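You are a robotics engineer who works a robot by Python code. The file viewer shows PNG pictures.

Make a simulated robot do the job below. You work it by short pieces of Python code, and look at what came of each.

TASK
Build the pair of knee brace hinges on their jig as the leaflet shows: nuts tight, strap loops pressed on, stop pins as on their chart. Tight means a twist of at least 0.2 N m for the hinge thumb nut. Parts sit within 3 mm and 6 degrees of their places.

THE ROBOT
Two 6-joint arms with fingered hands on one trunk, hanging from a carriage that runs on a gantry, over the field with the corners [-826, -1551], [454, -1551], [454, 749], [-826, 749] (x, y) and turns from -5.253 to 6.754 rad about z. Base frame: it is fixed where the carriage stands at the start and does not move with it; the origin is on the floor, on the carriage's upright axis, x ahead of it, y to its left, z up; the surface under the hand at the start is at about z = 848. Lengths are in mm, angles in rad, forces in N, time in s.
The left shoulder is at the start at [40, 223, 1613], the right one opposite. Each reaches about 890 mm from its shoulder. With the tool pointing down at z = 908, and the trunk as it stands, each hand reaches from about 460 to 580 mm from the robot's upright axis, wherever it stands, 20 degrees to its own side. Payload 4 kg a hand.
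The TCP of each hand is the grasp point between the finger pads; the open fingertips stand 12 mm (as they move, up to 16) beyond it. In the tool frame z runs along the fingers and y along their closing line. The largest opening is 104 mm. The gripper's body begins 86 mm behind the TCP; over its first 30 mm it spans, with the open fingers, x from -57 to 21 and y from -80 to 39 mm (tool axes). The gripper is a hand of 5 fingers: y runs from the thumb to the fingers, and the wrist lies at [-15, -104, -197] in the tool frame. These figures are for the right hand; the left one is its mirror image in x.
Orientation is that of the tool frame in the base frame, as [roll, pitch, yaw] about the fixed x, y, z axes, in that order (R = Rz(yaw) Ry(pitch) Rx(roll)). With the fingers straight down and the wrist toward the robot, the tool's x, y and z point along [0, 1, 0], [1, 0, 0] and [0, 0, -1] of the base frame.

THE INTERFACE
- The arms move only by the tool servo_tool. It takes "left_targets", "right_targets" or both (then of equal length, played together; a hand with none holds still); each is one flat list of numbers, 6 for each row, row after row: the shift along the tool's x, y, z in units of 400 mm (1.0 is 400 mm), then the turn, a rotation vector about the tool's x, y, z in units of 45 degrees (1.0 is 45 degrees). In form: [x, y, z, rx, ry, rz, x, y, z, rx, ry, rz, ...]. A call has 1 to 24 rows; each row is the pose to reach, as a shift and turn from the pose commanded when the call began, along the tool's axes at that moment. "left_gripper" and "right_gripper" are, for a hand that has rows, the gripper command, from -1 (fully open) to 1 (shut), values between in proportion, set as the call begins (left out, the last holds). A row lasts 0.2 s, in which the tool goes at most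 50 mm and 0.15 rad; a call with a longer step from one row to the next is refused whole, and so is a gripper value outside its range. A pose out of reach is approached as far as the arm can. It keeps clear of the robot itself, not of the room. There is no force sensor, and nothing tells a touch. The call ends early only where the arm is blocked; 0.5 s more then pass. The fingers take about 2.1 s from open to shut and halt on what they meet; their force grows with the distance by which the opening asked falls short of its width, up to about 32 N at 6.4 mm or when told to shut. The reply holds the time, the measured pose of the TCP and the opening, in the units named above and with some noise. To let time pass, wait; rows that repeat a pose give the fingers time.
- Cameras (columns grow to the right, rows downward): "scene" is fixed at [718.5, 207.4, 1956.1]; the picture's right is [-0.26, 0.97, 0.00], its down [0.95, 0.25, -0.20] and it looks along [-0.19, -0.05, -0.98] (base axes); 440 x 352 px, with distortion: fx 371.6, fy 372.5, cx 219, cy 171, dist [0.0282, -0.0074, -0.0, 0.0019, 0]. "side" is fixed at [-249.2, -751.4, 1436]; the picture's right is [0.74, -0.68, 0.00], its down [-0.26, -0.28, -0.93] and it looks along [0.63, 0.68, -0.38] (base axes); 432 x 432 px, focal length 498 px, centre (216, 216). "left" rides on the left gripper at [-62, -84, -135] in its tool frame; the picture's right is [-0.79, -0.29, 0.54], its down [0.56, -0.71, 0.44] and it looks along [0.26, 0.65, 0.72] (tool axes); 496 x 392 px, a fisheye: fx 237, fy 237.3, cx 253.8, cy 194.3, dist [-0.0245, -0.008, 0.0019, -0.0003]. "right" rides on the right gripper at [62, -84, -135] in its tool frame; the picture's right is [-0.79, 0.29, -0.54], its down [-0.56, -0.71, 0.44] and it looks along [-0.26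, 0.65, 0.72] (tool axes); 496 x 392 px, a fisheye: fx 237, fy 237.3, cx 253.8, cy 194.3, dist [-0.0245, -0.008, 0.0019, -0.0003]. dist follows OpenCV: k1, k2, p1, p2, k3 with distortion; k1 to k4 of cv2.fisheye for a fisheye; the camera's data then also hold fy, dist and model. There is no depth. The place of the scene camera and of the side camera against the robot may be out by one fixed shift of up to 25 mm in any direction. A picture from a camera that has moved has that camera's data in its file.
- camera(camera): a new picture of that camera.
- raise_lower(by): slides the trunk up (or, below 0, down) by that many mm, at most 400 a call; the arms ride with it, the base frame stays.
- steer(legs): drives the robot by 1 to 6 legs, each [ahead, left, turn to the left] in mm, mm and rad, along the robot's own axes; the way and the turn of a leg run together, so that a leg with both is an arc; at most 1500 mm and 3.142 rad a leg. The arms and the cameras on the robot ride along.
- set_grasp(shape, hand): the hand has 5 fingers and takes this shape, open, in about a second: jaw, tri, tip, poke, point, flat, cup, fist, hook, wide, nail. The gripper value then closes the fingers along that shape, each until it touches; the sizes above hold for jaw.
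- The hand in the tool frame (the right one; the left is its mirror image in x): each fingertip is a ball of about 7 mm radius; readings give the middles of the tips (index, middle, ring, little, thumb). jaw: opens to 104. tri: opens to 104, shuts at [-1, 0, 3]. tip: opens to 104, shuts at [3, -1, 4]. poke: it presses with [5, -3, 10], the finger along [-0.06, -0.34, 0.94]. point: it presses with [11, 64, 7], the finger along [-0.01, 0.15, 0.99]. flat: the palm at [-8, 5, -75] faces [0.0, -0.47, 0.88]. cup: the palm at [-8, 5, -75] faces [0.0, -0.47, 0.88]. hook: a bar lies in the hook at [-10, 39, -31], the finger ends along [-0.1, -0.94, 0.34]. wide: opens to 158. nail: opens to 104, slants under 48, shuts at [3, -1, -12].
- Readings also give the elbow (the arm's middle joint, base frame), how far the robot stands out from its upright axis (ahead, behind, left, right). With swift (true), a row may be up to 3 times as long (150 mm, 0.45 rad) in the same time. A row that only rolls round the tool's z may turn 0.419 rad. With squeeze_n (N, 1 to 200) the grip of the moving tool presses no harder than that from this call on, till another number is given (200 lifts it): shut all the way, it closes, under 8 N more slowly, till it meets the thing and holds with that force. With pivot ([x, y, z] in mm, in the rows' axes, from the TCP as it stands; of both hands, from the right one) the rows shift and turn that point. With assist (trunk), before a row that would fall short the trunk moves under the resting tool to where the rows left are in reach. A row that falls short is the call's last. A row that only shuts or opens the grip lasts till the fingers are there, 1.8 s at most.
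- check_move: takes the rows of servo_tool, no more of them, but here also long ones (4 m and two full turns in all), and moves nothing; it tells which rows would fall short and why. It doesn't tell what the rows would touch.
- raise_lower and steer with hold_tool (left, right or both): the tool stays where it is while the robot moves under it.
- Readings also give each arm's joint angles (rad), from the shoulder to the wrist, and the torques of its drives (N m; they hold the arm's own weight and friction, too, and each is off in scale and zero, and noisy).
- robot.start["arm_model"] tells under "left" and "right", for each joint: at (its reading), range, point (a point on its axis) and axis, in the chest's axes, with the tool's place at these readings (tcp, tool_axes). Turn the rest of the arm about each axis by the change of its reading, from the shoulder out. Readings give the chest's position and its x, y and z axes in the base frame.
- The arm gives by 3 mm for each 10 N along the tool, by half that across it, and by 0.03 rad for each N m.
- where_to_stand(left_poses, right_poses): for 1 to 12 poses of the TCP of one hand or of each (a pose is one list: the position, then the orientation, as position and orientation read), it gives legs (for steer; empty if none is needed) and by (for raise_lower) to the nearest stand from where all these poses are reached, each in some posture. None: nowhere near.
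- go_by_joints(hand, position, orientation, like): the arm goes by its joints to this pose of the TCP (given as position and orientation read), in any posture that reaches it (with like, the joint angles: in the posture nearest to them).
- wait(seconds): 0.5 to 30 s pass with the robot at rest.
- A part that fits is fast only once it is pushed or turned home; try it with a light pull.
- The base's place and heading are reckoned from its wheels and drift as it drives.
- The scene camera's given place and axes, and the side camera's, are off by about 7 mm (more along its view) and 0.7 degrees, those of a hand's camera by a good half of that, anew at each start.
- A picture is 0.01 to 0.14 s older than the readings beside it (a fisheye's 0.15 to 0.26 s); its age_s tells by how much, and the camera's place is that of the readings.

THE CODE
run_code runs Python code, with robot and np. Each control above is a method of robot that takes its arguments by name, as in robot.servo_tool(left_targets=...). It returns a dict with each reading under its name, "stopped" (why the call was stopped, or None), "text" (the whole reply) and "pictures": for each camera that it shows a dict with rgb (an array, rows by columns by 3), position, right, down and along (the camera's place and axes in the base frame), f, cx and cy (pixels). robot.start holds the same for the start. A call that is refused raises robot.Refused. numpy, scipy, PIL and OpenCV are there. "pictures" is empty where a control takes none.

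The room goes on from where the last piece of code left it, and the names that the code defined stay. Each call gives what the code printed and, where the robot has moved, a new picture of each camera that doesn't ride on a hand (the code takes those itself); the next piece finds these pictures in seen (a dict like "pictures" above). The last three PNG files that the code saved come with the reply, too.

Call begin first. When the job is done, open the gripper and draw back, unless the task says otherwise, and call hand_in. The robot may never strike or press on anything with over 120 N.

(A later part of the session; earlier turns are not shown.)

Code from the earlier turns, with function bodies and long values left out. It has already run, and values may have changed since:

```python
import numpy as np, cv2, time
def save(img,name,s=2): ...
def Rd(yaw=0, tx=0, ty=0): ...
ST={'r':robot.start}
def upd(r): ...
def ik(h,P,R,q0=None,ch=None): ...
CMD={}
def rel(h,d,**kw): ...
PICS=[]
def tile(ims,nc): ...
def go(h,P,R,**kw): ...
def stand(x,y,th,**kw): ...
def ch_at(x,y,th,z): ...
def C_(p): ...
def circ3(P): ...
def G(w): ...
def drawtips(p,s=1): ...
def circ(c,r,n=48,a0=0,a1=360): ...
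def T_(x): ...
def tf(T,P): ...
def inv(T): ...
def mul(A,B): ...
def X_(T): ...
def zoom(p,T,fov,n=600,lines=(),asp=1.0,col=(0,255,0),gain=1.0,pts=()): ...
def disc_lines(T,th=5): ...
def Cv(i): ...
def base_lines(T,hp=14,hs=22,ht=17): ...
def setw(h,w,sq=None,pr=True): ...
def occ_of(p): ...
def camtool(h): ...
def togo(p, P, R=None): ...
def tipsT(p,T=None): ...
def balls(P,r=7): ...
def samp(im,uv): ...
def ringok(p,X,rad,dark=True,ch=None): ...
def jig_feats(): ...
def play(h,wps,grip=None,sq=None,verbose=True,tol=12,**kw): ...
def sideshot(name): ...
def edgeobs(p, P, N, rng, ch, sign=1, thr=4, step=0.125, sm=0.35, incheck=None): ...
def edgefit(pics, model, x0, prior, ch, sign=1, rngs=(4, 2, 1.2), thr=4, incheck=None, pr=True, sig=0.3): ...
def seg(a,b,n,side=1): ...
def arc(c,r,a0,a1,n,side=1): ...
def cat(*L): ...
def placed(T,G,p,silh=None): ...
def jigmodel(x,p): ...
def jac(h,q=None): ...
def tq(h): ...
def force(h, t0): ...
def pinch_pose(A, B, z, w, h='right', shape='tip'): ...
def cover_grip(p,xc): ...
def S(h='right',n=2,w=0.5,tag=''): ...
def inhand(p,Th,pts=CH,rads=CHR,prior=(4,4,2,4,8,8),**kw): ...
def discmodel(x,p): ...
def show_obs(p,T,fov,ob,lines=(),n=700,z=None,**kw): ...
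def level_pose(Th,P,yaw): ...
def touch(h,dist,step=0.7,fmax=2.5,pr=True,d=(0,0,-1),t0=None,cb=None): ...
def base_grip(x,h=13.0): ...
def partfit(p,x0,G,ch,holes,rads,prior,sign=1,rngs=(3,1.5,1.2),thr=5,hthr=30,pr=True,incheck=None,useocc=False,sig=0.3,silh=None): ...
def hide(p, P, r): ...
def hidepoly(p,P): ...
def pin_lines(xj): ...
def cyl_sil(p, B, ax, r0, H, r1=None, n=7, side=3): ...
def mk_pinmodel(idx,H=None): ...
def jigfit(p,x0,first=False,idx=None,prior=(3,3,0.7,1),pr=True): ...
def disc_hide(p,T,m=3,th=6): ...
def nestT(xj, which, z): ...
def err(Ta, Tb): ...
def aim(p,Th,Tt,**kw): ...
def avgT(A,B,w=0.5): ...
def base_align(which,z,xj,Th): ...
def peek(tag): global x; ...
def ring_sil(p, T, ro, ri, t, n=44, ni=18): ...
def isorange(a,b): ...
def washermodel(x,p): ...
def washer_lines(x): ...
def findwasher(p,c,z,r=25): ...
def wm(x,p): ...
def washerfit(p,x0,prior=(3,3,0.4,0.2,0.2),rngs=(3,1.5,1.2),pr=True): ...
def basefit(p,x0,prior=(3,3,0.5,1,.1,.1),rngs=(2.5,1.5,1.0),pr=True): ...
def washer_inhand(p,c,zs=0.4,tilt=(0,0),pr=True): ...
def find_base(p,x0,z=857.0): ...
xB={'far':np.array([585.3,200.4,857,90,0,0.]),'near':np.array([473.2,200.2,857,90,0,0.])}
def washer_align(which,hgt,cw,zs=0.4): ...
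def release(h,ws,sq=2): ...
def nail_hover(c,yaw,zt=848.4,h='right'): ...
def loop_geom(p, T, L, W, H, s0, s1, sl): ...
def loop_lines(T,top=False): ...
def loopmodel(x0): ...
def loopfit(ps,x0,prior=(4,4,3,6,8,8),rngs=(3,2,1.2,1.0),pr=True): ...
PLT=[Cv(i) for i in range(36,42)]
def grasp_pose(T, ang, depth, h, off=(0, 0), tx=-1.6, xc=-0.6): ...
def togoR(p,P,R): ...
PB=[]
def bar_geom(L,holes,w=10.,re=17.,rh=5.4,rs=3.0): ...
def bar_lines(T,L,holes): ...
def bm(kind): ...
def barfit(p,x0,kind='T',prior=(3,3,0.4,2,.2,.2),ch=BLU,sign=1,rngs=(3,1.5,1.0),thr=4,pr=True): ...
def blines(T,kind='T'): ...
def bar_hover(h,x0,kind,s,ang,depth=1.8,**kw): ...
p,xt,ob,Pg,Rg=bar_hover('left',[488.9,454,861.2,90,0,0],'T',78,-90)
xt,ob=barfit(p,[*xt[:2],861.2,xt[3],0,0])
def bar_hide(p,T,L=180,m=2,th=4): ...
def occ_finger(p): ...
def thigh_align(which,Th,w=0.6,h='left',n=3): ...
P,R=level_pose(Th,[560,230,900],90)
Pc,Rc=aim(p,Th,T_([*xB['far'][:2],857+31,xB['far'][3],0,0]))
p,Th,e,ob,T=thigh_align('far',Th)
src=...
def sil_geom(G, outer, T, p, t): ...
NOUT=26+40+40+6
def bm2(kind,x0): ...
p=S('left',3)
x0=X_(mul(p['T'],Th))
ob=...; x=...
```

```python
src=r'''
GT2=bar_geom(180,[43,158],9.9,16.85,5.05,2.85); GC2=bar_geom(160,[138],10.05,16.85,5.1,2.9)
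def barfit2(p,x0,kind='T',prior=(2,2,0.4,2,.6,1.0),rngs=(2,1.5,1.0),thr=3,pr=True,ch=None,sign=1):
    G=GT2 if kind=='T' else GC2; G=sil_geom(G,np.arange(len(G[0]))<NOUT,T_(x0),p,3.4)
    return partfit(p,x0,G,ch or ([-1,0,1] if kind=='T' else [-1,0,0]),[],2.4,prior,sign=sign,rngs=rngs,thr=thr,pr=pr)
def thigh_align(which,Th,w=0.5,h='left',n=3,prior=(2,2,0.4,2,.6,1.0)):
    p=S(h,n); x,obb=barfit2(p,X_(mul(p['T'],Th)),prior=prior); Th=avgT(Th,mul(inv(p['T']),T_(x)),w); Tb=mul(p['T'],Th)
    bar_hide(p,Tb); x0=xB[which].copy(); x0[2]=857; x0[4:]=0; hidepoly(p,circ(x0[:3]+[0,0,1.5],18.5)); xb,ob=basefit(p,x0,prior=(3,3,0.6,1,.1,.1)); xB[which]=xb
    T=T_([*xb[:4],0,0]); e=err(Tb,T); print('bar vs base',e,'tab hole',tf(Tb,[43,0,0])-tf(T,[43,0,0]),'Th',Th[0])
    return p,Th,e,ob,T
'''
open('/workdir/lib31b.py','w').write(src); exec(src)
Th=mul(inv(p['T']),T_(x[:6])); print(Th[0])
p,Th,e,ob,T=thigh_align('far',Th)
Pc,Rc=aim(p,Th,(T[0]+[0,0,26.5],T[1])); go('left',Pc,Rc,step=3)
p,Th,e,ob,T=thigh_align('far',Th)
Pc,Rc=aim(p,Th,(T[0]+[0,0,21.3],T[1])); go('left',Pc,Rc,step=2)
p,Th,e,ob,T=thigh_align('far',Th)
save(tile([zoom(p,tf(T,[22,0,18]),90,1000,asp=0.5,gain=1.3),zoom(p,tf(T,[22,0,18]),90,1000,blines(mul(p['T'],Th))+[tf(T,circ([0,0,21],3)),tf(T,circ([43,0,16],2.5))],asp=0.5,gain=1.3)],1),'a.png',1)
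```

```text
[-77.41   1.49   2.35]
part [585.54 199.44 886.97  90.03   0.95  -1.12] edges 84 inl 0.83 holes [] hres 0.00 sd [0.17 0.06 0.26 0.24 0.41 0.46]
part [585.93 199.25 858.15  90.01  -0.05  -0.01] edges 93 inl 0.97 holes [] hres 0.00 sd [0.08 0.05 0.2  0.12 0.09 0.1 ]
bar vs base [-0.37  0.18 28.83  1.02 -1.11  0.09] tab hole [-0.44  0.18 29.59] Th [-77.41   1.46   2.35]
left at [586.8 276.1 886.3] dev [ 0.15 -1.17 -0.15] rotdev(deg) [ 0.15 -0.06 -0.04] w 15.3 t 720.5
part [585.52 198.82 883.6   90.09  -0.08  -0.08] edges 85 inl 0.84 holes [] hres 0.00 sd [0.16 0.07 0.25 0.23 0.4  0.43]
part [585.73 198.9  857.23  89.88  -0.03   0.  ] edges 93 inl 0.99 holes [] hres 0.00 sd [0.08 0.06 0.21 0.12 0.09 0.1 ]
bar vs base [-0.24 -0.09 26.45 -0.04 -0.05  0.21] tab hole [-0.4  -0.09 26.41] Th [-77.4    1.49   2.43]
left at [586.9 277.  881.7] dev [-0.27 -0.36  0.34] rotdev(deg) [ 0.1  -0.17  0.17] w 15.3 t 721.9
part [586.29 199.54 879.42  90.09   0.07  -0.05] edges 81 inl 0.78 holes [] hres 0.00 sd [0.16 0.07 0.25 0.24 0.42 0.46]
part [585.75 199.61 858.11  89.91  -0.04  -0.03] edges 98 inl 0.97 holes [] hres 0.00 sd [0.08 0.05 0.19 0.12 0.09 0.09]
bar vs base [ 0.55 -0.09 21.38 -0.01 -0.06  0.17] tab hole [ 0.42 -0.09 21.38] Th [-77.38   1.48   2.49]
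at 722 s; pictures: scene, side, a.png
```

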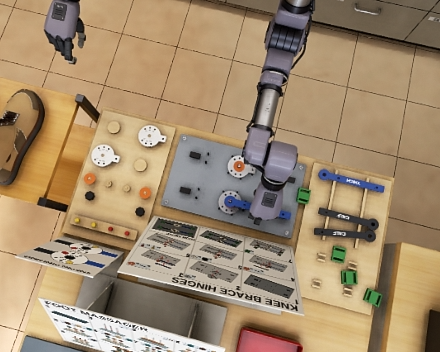

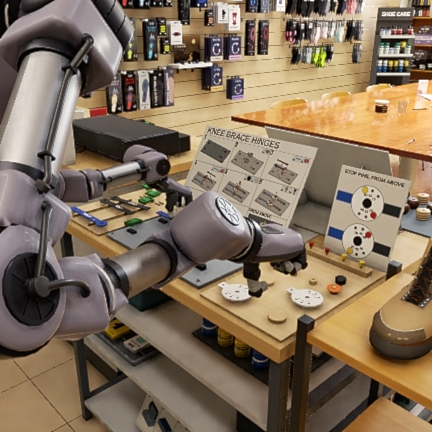

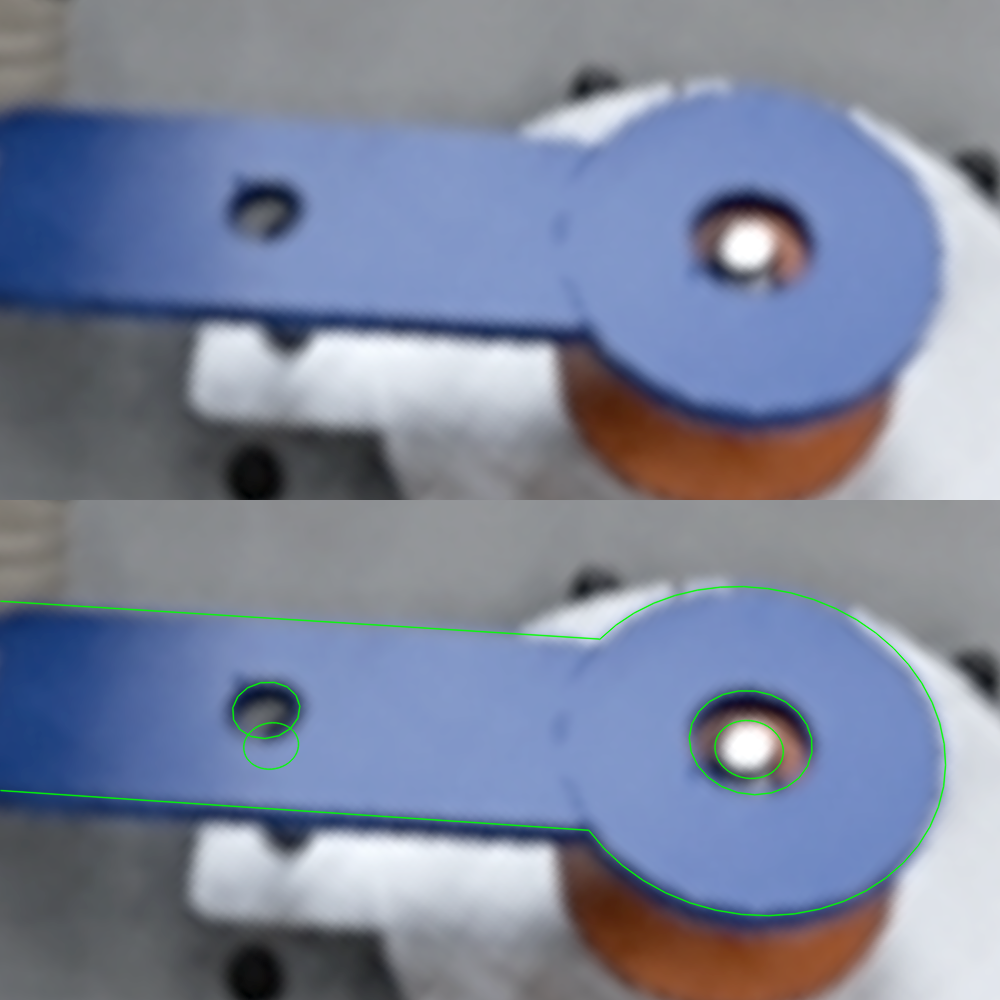

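```python
rel('left',[-0.2,0,0],verbose=False); ims=[]
for d in [3,3.5,4]:
    hit=touch('left',d,1.0,3)
    p,Th2,e,ob,T=thigh_align('far',Th,w=1,prior=(2,2,1,2,3,3)); ims.append(zoom(p,tf(T,[22,0,12]),100,750,asp=0.55,gain=1.3))
    if hit or abs(Th2[0][2]-Th[0][2])>1.2: break
save(tile(ims,2),'a.png',1)
```

```text
touch 880.4:0.8 879.4:0.9 878.4:0.4 F [-0.58 -0.13  0.38] read [588.1 277.2 877.4] 
part [585.1  199.98 876.58  89.09  -0.89   0.4 ] edges 83 inl 0.78 holes [] hres 0.00 sd [0.22 0.08 0.37 0.33 0.56 0.56]
part [585.97 199.99 857.66  89.97  -0.04  -0.01] edges 116 inl 0.99 holes [] hres 0.00 sd [0.08 0.05 0.16 0.11 0.09 0.09]
bar vs base [-0.87 -0.01 18.92 -0.9   0.39 -0.88] tab hole [-0.21 -0.02 18.24] Th [-77.18   0.06   1.16]
at 725 s; pictures: scene, side, a.png
```

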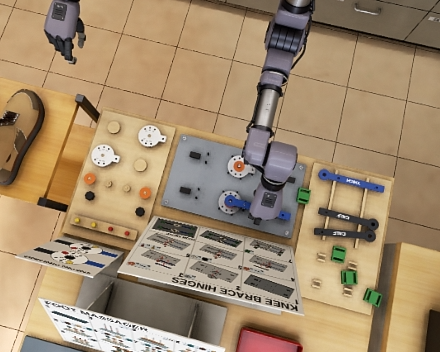

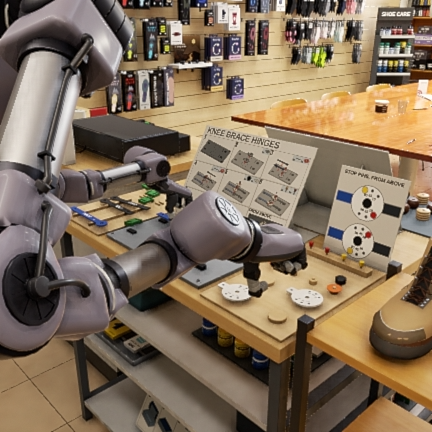

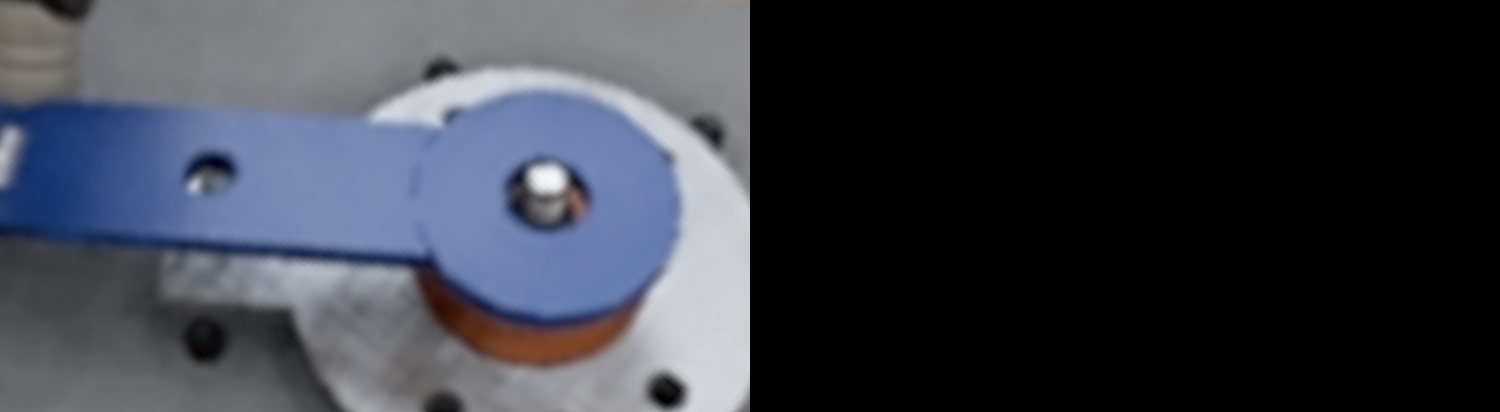

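```python
ims=[]
for d in [3,3,4]:
    hit=touch('left',d,1.0,3)
    p,Th2,e,ob,T=thigh_align('far',Th,w=1,prior=(2,2,1,2,3,3)); ims.append(zoom(p,tf(T,[22,0,12]),100,750,asp=0.55,gain=1.3))
    if hit or abs(Th2[0][2]-Th[0][2])>2.2: break
save(tile(ims,2),'a.png',1)
```

```text
touch 877.4:1.0 876.4:0.1 875.4:0.2 F [-0.15  0.17  0.23] read [586.6 276.5 875.8] 
part [588.44 199.07 875.58  91.11  -1.87  -0.98] edges 86 inl 0.80 holes [] hres 0.00 sd [0.25 0.09 0.39 0.34 0.59 0.56]
part [586.28 199.67 858.03  90.04  -0.05  -0.03] edges 103 inl 0.98 holes [] hres 0.00 sd [0.08 0.05 0.17 0.11 0.09 0.09]
bar vs base [ 2.16 -0.59 17.55 -1.88 -0.97  1.07] tab hole [ 1.36 -0.63 16.13] Th [-77.59   3.19   0.29]
at 727 s; pictures: scene, side, a.png
```

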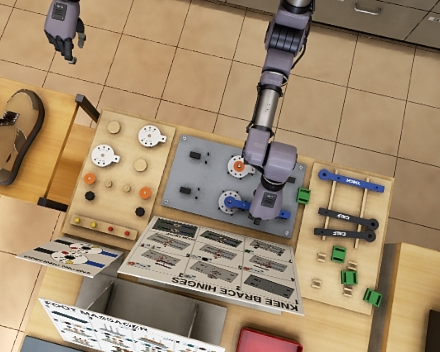

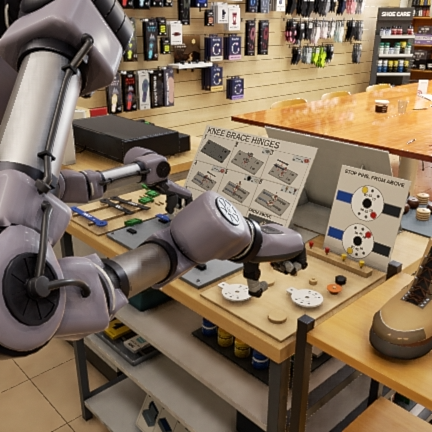

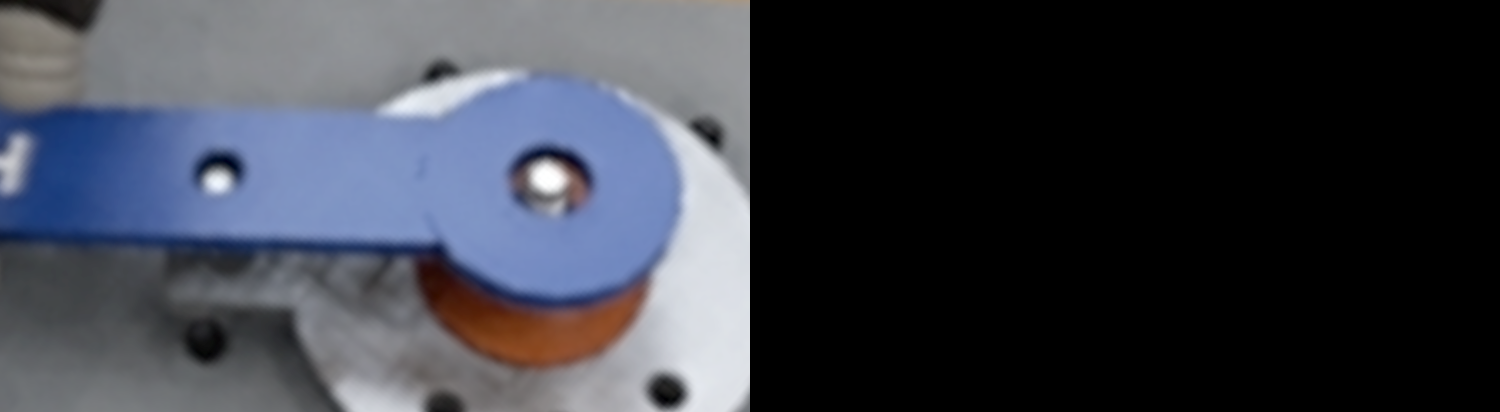

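```python
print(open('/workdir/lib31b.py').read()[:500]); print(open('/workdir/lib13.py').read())
print(CMD['left'][0],Th[0],X_(Th),xB)
p=S('left',3)
x,obb=barfit2(p,X_(mul(p['T'],Th)),prior=(2,2,2,2,1.5,3))
c=np.r_[xB['far'][:2],868]
save(tile([zoom(p,c+[0,20,0],110,700,gain=1.5),zoom(p,c+[0,20,0],110,700,blines(T_(x))+base_lines(T_(xB['far']),12,21,16),gain=1.5)],2),'a.png',1)
save(p['rgb'],'b.png',2)
```

```text
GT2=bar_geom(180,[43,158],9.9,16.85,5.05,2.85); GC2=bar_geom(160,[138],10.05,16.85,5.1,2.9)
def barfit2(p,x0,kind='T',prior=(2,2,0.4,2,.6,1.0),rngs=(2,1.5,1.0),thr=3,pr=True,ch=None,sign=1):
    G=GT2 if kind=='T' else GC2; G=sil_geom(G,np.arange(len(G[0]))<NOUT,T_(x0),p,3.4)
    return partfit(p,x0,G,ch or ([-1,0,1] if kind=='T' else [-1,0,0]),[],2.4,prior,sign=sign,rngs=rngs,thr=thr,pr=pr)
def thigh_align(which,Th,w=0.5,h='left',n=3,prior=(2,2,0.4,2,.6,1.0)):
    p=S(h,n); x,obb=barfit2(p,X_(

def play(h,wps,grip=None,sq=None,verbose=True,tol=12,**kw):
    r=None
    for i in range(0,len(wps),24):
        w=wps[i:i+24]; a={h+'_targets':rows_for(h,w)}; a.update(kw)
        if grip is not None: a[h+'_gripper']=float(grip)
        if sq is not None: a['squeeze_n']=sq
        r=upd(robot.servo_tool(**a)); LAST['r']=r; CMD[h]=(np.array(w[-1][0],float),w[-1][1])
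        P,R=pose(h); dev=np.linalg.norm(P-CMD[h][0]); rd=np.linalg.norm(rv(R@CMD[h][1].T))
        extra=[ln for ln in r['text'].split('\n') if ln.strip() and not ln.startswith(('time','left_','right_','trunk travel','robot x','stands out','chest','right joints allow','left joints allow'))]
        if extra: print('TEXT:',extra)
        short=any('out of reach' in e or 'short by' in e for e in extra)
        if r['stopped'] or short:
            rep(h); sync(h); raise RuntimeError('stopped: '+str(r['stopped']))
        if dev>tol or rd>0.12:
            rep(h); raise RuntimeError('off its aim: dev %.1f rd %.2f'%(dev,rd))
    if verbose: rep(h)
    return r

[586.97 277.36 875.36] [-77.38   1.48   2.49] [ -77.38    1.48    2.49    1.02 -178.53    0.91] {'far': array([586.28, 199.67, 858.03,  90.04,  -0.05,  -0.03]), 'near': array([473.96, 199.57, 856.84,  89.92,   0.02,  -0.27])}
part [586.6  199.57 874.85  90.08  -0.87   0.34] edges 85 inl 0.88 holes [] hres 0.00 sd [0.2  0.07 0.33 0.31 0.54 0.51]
at 727 s; pictures: scene, side, a.png, b.png
```

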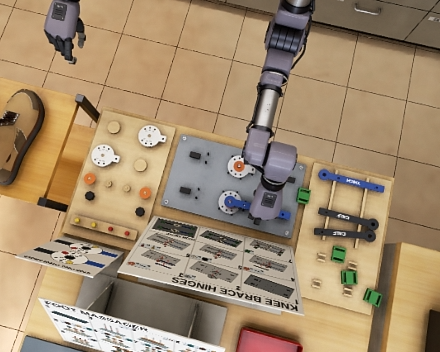

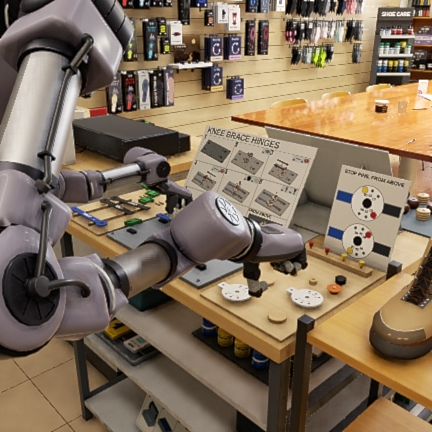

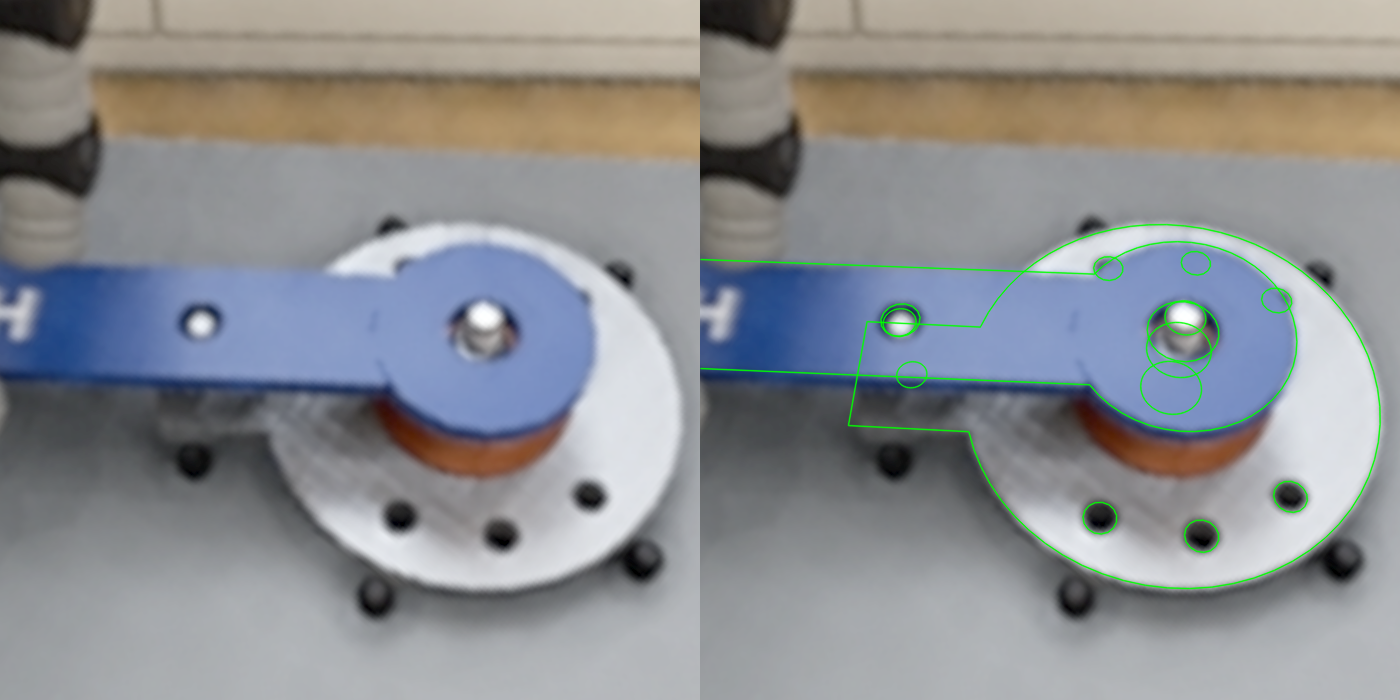

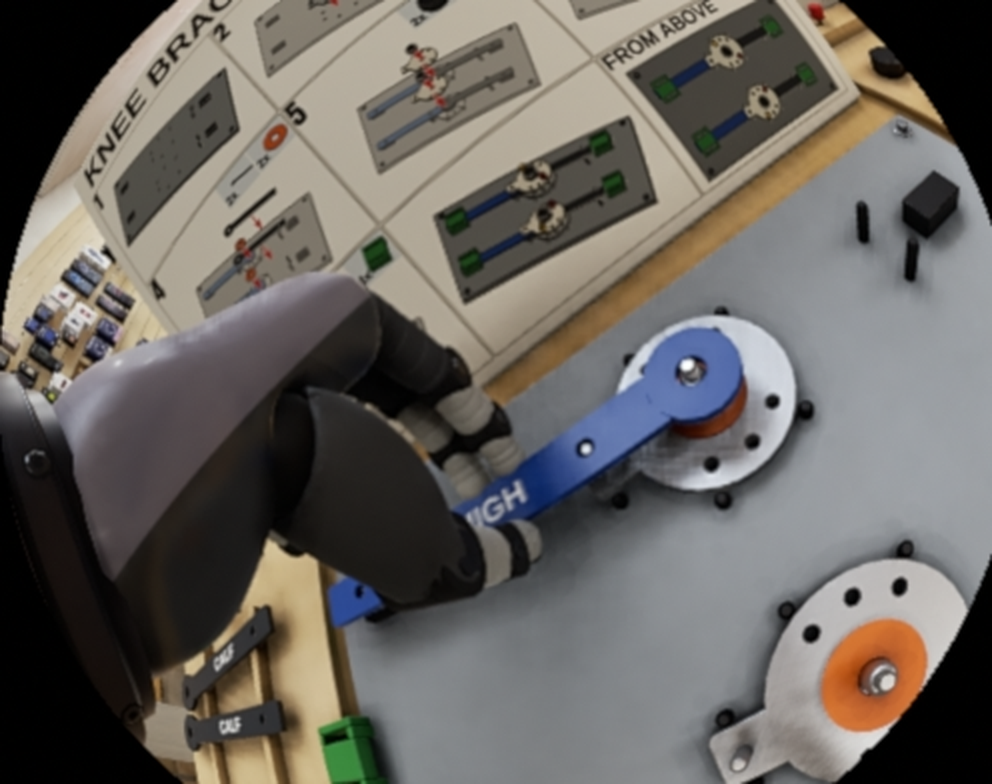

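```python
def barstate(which,Th,h='left',kind='T',n=3):
    p=S(h,n); Tn=mul(p['T'],Th)
    x,obb=barfit2(p,X_(Tn),kind=kind,prior=(2,2,3,2,2.5,1.5),rngs=(3,2,1.2,1),pr=False)
    print('nominal',X_(Tn)[[0,1,2,3,4,5]],'\nfit    ',x,' base',xB[which][:4])
    return p,x
t0L=tq('left')
rel('left',[-0.3,0,0],verbose=False)
touch('left',3,0.75,3,t0=t0L)
p,x=barstate('far',Th)
c=np.r_[xB['far'][:2],866]
save(tile([zoom(p,c+[0,20,0],110,700,gain=1.5),zoom(p,c+[0,20,0],110,700,blines(T_(x))+base_lines(T_(xB['far']),12,21,16),gain=1.5)],2),'a.png',1)
```

```text
touch 874.6:0.6 873.9:0.2 873.1:-0.6 872.4:1.0 F [-1.13 -0.1   0.96] read [586.9 276.9 871.6] 
nominal [585.93 198.66 869.46  90.1   -0.04  -0.09] 
fit     [585.73 198.9  870.87  89.94  -0.82   0.63]  base [586.28 199.67 858.03  90.04]
at 730 s; pictures: scene, side, a.png
```

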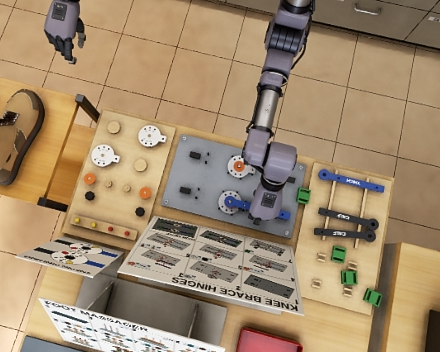

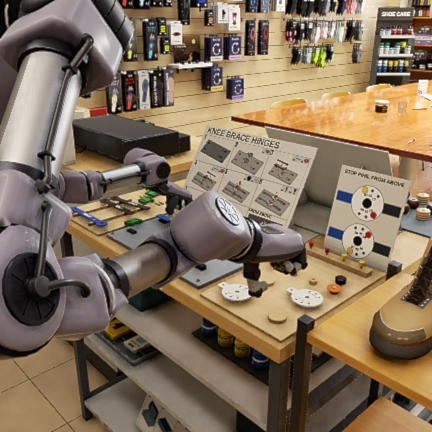

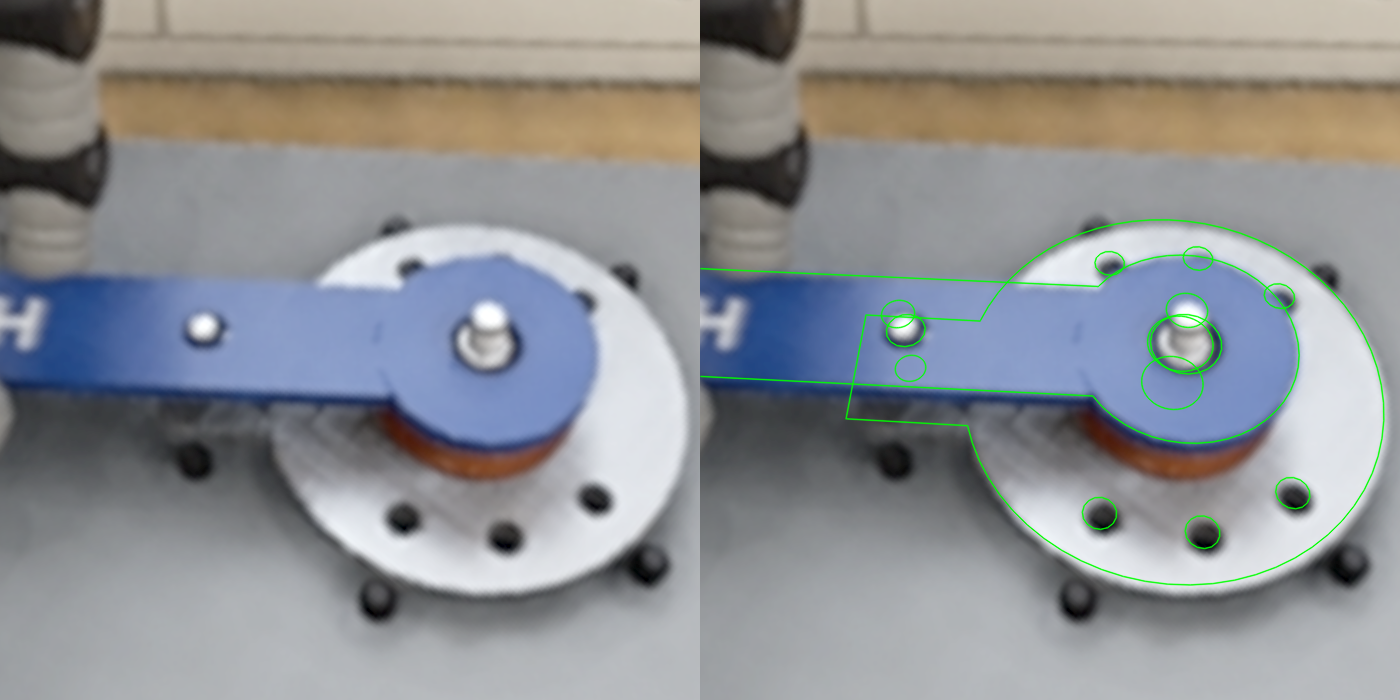

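```python
touch('left',4.5,0.75,3,t0=t0L)
p,x=barstate('far',Th)
a=zoom(p,c+[0,20,0],110,700,gain=1.5)
touch('left',3,0.75,3,t0=t0L)
p,x=barstate('far',Th)
save(tile([a,zoom(p,c+[0,20,0],110,700,gain=1.5)],2),'a.png',1)
```

```text
touch 871.6:0.2 870.9:0.4 870.1:-1.0 869.4:0.1 868.6:-0.1 867.9:0.2 F [-0.33  0.15  0.23] read [587.3 276.4 869. ] 
nominal [585.85 199.66 866.45  90.15   0.03  -0.13] 
fit     [586.58 199.68 867.18  90.35  -1.32  -0.99]  base [586.28 199.67 858.03  90.04]
touch 867.1:1.1 866.4:0.3 865.6:0.4 864.9:1.2 F [-1.17 -0.34  1.18] read [587.7 277.3 866. ] 
nominal [587.44 199.84 863.66  90.03  -0.    -0.17] 
fit     [588.64 199.53 863.31  90.75  -0.07   0.34]  base [586.28 199.67 858.03  90.04]
at 735 s; pictures: scene, side, a.png
```

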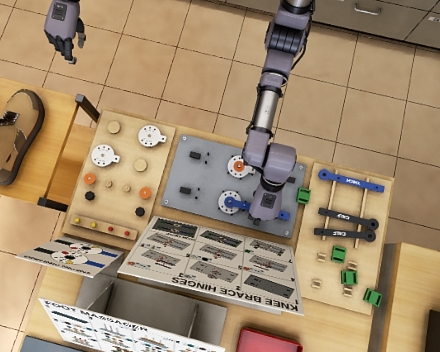

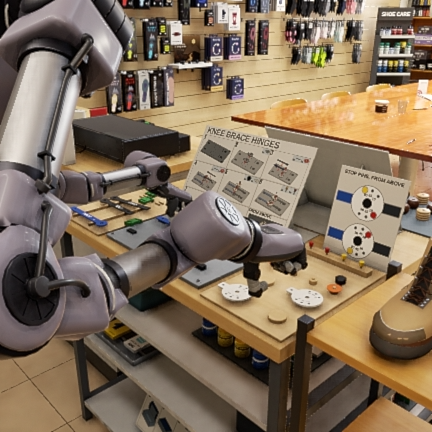

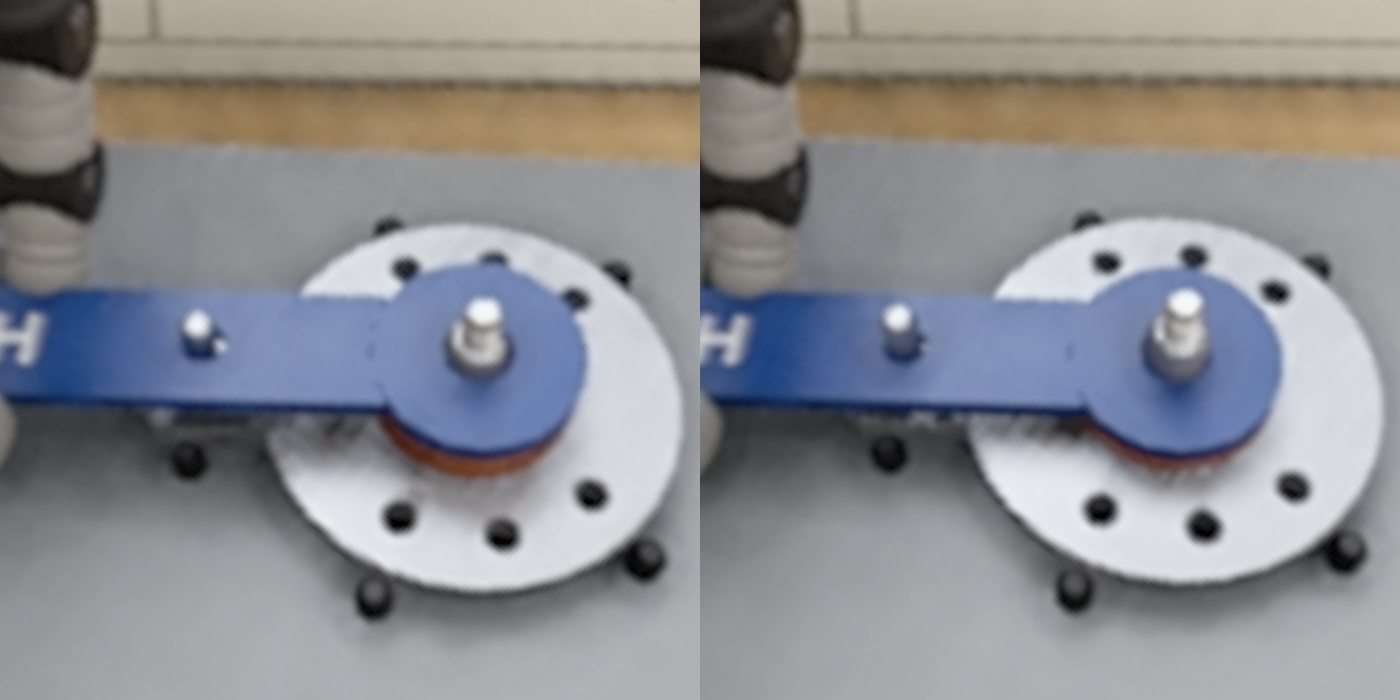

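```python
touch('left',2.1,0.7,2.5,t0=t0L)
print(ST['r']['left_width'])
release('left',[18,22,31])
rel('left',[0,0,12],step=6,verbose=False); rel('left',[0,0,18])
p=S('left',3)
x0=xB['far'].copy(); x0[2]=857; x0[4:]=0
x,obb=barfit2(p,[*x0[:2],862.5,90,0,0],prior=(3,3,3,2,2.5,1.5),rngs=(3,2,1.2,1))
bar_hide(p,T_(x)); xb,ob=basefit(p,x0,prior=(3,3,0.6,1,.1,.1)); print(x-xb)
save(tile([zoom(p,c+[0,20,0],110,700,gain=1.5),zoom(p,c+[0,20,0],110,700,blines(T_(x))+base_lines(T_(xb),12,21,16),gain=1.5)],2),'a.png',1)
save(p['rgb'],'b.png',2)
```

```text
touch 864.2:-0.8 863.5:0.5 862.8:5.2 F [-3.26 -0.65  5.22] read [586.8 277.4 865. ] HIT
15.1
left at [586.3 277.3 894.3] dev [-0.37 -0.06  1.54] rotdev(deg) [ 0.04 -0.22  0.23] w 29.8 t 742.5
part [587.72 198.84 860.35  89.69   0.19   2.86] edges 87 inl 0.83 holes [] hres 0.00 sd [0.3  0.12 0.61 0.17 0.26 0.67]
part [585.77 199.2  857.79  90.03   0.01  -0.  ] edges 142 inl 0.94 holes [] hres 0.00 sd [0.08 0.04 0.16 0.13 0.09 0.09]
[ 1.95 -0.36  2.56 -0.34  0.17  2.86]
at 743 s; pictures: scene, side, a.png, b.png
```

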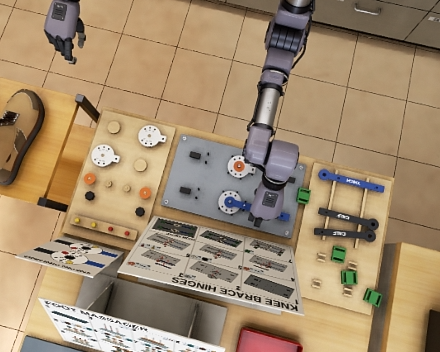

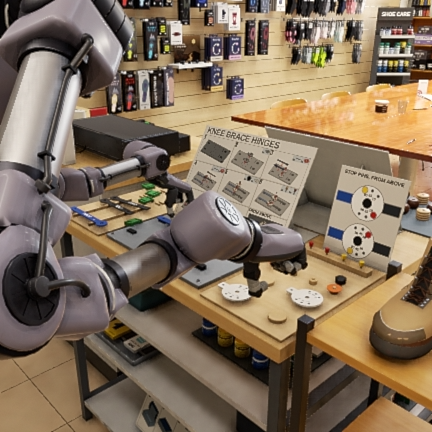

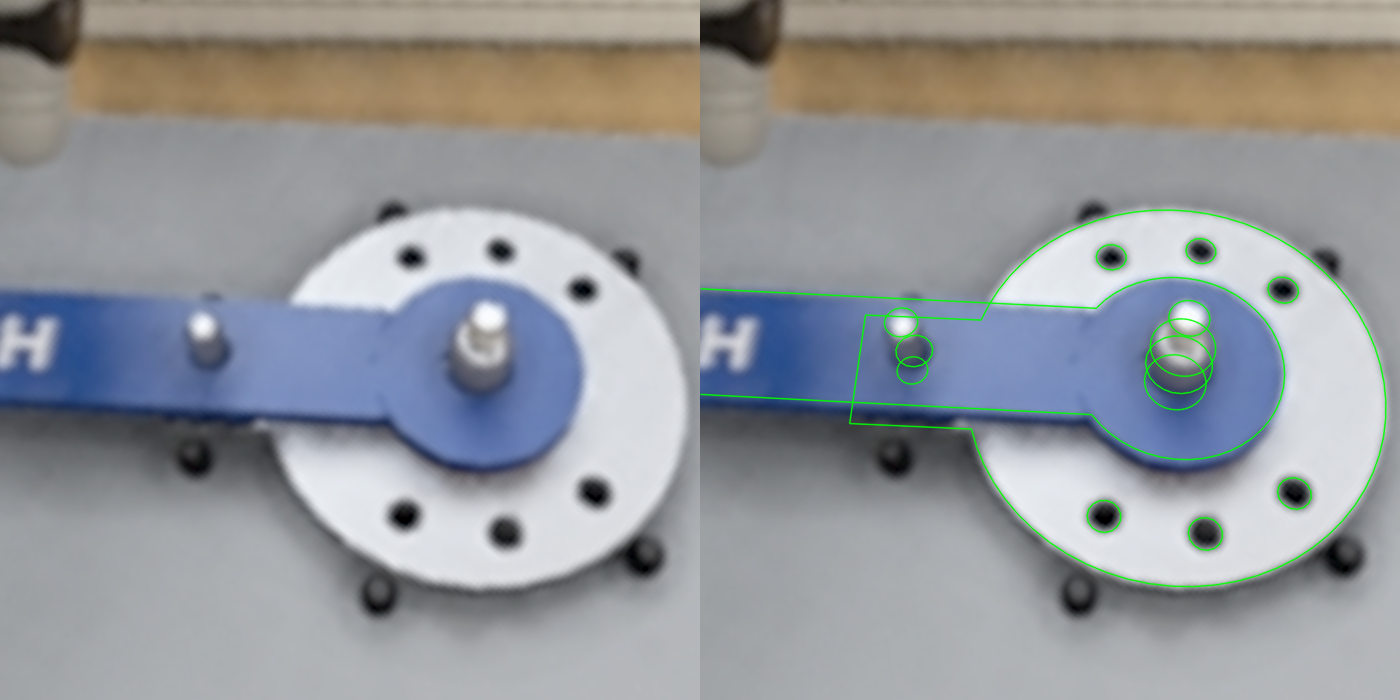

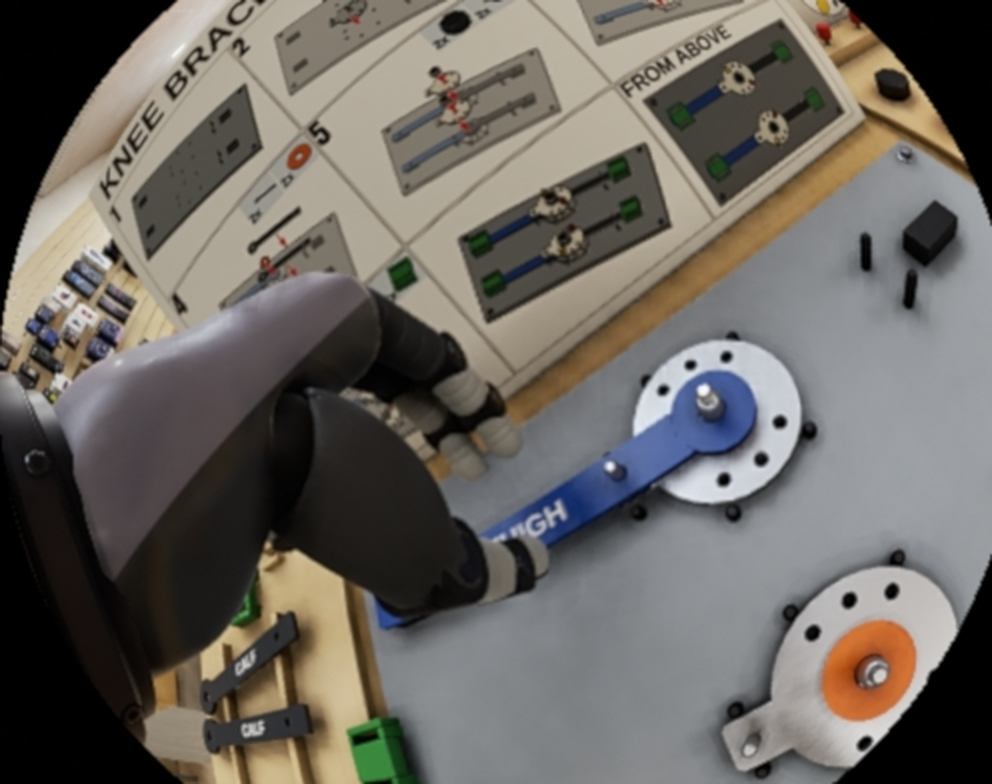

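```python
rel('left',[-20,0,70],verbose=False)
setw('left',31,sq=200)
for st in [(-110,275),(-80,275),(-130,275)]:
    print(st,ik('left',[434,532,863],Rd(0,-1.6),ch=ch_at(*st,0,1423)), ik('left',[473,277,863],Rd(0,-1.6),ch=ch_at(st[0]+20,20,0,1423))[1:])
stand(-110,275,0)
p,x,ob,Pg,Rg=bar_hover('left',[433.9,454.3,861.2,90,0,0],'T',78,-90)
print(Pg)
save(tile([zoom(p,[434,490,861],150,700,blines(T_(x))+balls(tipsT(p)[[0,1,4]]),gain=1.3),cv2.resize(p['rgb'],None,fx=1.7,fy=1.7)],2),'a.png',1)
```

```text
left w 29.8 idx [-7.4 21.9  4.2] mid [ 9.6 24.3  4. ] thumb [  0.8 -22.9   2.9]
(-110, 275) (array([ 0.16, -0.03,  0.  ,  1.41, -0.04, -0.89,  0.01]), 1.3680604258500545e-12, 0.11803597536812965) (4.318550472693677e-11, 0.11967002362994175)
(-80, 275) (array([ 0.07, -0.03,  0.  ,  1.52, -0.04, -0.91,  0.  ]), 1.6482070218453384e-13, 0.11528757981797486) (2.4274002989495396e-13, 0.11705228879709184)
(-130, 275) (array([ 0.22, -0.03,  0.  ,  1.32, -0.04, -0.87,  0.01]), 5.778097936750854e-11, 0.11975376965537995) (2.601967126014084e-13, 0.12130298053095216)
drive None [-110.8, 271.7, 0.004] [-111.4, 270.8, 1423.0]
part [435.24 453.86 860.81  89.94  -0.13  -0.02] edges 95 inl 0.91 holes [] hres 0.00 sd [0.14 0.07 0.28 0.09 0.13 0.19]
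part [434.2  454.22 861.34  89.99  -0.02  -0.05] edges 92 inl 0.88 holes [] hres 0.00 sd [0.15 0.06 0.26 0.12 0.19 0.18]
[434.21 532.01 864.55] [435.12 532.52 864.44]
[434.82 532.35 864.47]
at 751 s; pictures: scene, side, a.png
```

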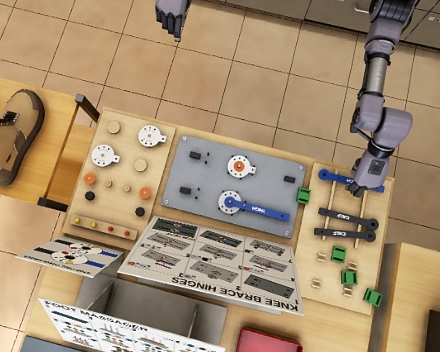

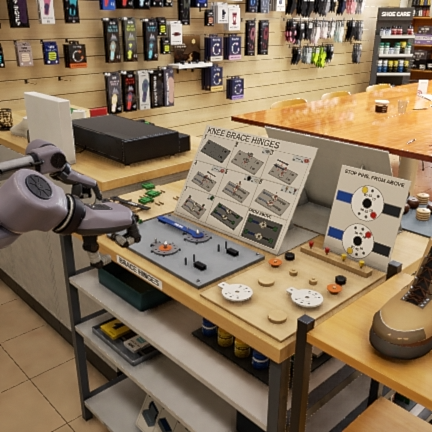

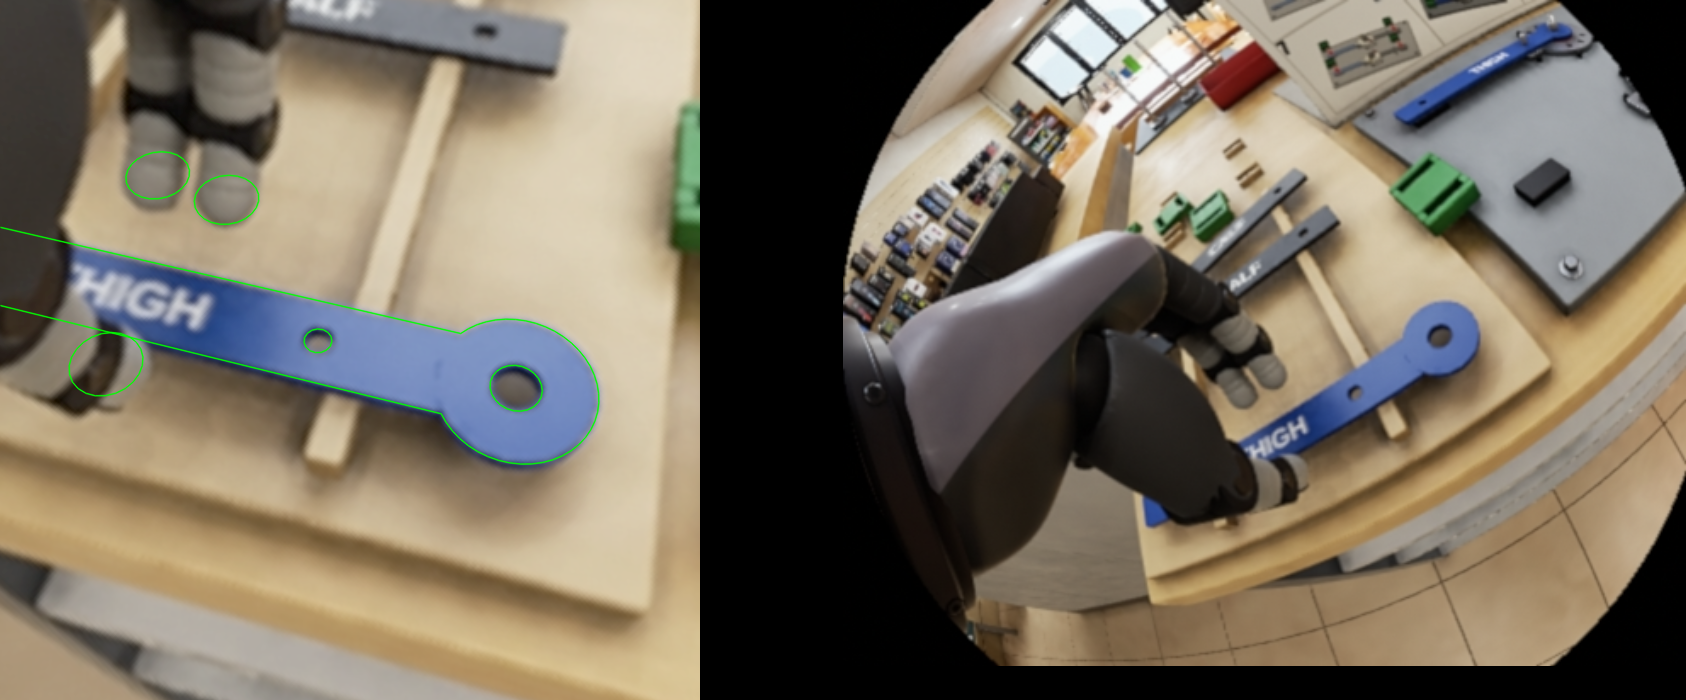

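```python
go('left',Pg+[0,0,4],Rg,step=8,verbose=False)
touch('left',4,1.0,2.5)
p=S('left',2); x1,ob=barfit(p,x,'T'); print('ball z vs top',tipsT(p)[[0,1,4],2]-x1[2], 'T',p['T'][0])
play('left',[CMD['left']],grip=1,sq=10); upd(robot.wait(seconds=0.6)); print(ST['r']['left_width'],ST['r']['left_fingertips'])
rel('left',[0,0,10],step=4); 
p=S('left',3); x2,ob=barfit(p,[x1[0],x1[1],x1[2]+10,x1[3],0,0],'T',prior=(3,3,1,2,2,2)); Th2=mul(inv(p['T']),T_(x2)); print(Th2[0],X_(Th2),X_(Th))
save(tile([zoom(p,[434,490,871],150,700,blines(T_(x2)),gain=1.3),cv2.resize(p['rgb'],None,fx=1.7,fy=1.7)],2),'a.png',1)
```

```text
touch 867.5:-0.5 866.5:-1.7 865.5:-1.5 864.5:0.3 F [-0.24 -0.06  0.26] read [434.6 531.8 862.7] 
part [435.18 454.84 861.15  90.     0.    -0.1 ] edges 87 inl 0.92 holes [] hres 0.00 sd [0.15 0.06 0.24 0.14 0.18 0.18]
ball z vs top [-2.04 -1.72 -2.22] T [434.49 531.58 862.59]
left at [434.6 532.  862.7] dev [-0.22 -0.35 -1.77] rotdev(deg) [ 0.07 -0.28  0.02] w 15.3 t 755.1
14.3 [[-7.3, 15.4, 4.0], [9.4, 14.5, 4.3], [25.7, -6.7, -62.5], [42.6, -9.6, -67.0], [0.5, -15.9, 3.4]]
left at [434.9 531.9 873.4] dev [ 0.08 -0.45 -1.07] rotdev(deg) [ 0.07 -0.28  0.02] w 14.0 t 756.7
part [438.88 455.53 870.37  92.49   0.49   0.18] edges 81 inl 0.91 holes [] hres 0.00 sd [0.25 0.07 0.38 0.33 0.54 0.43]
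[-76.89   4.03   2.58] [ -76.89    4.03    2.58   25.47 -174.31  -35.43] [ -77.38    1.48    2.49    1.02 -178.53    0.91]
at 757 s; pictures: scene, side, a.png
```

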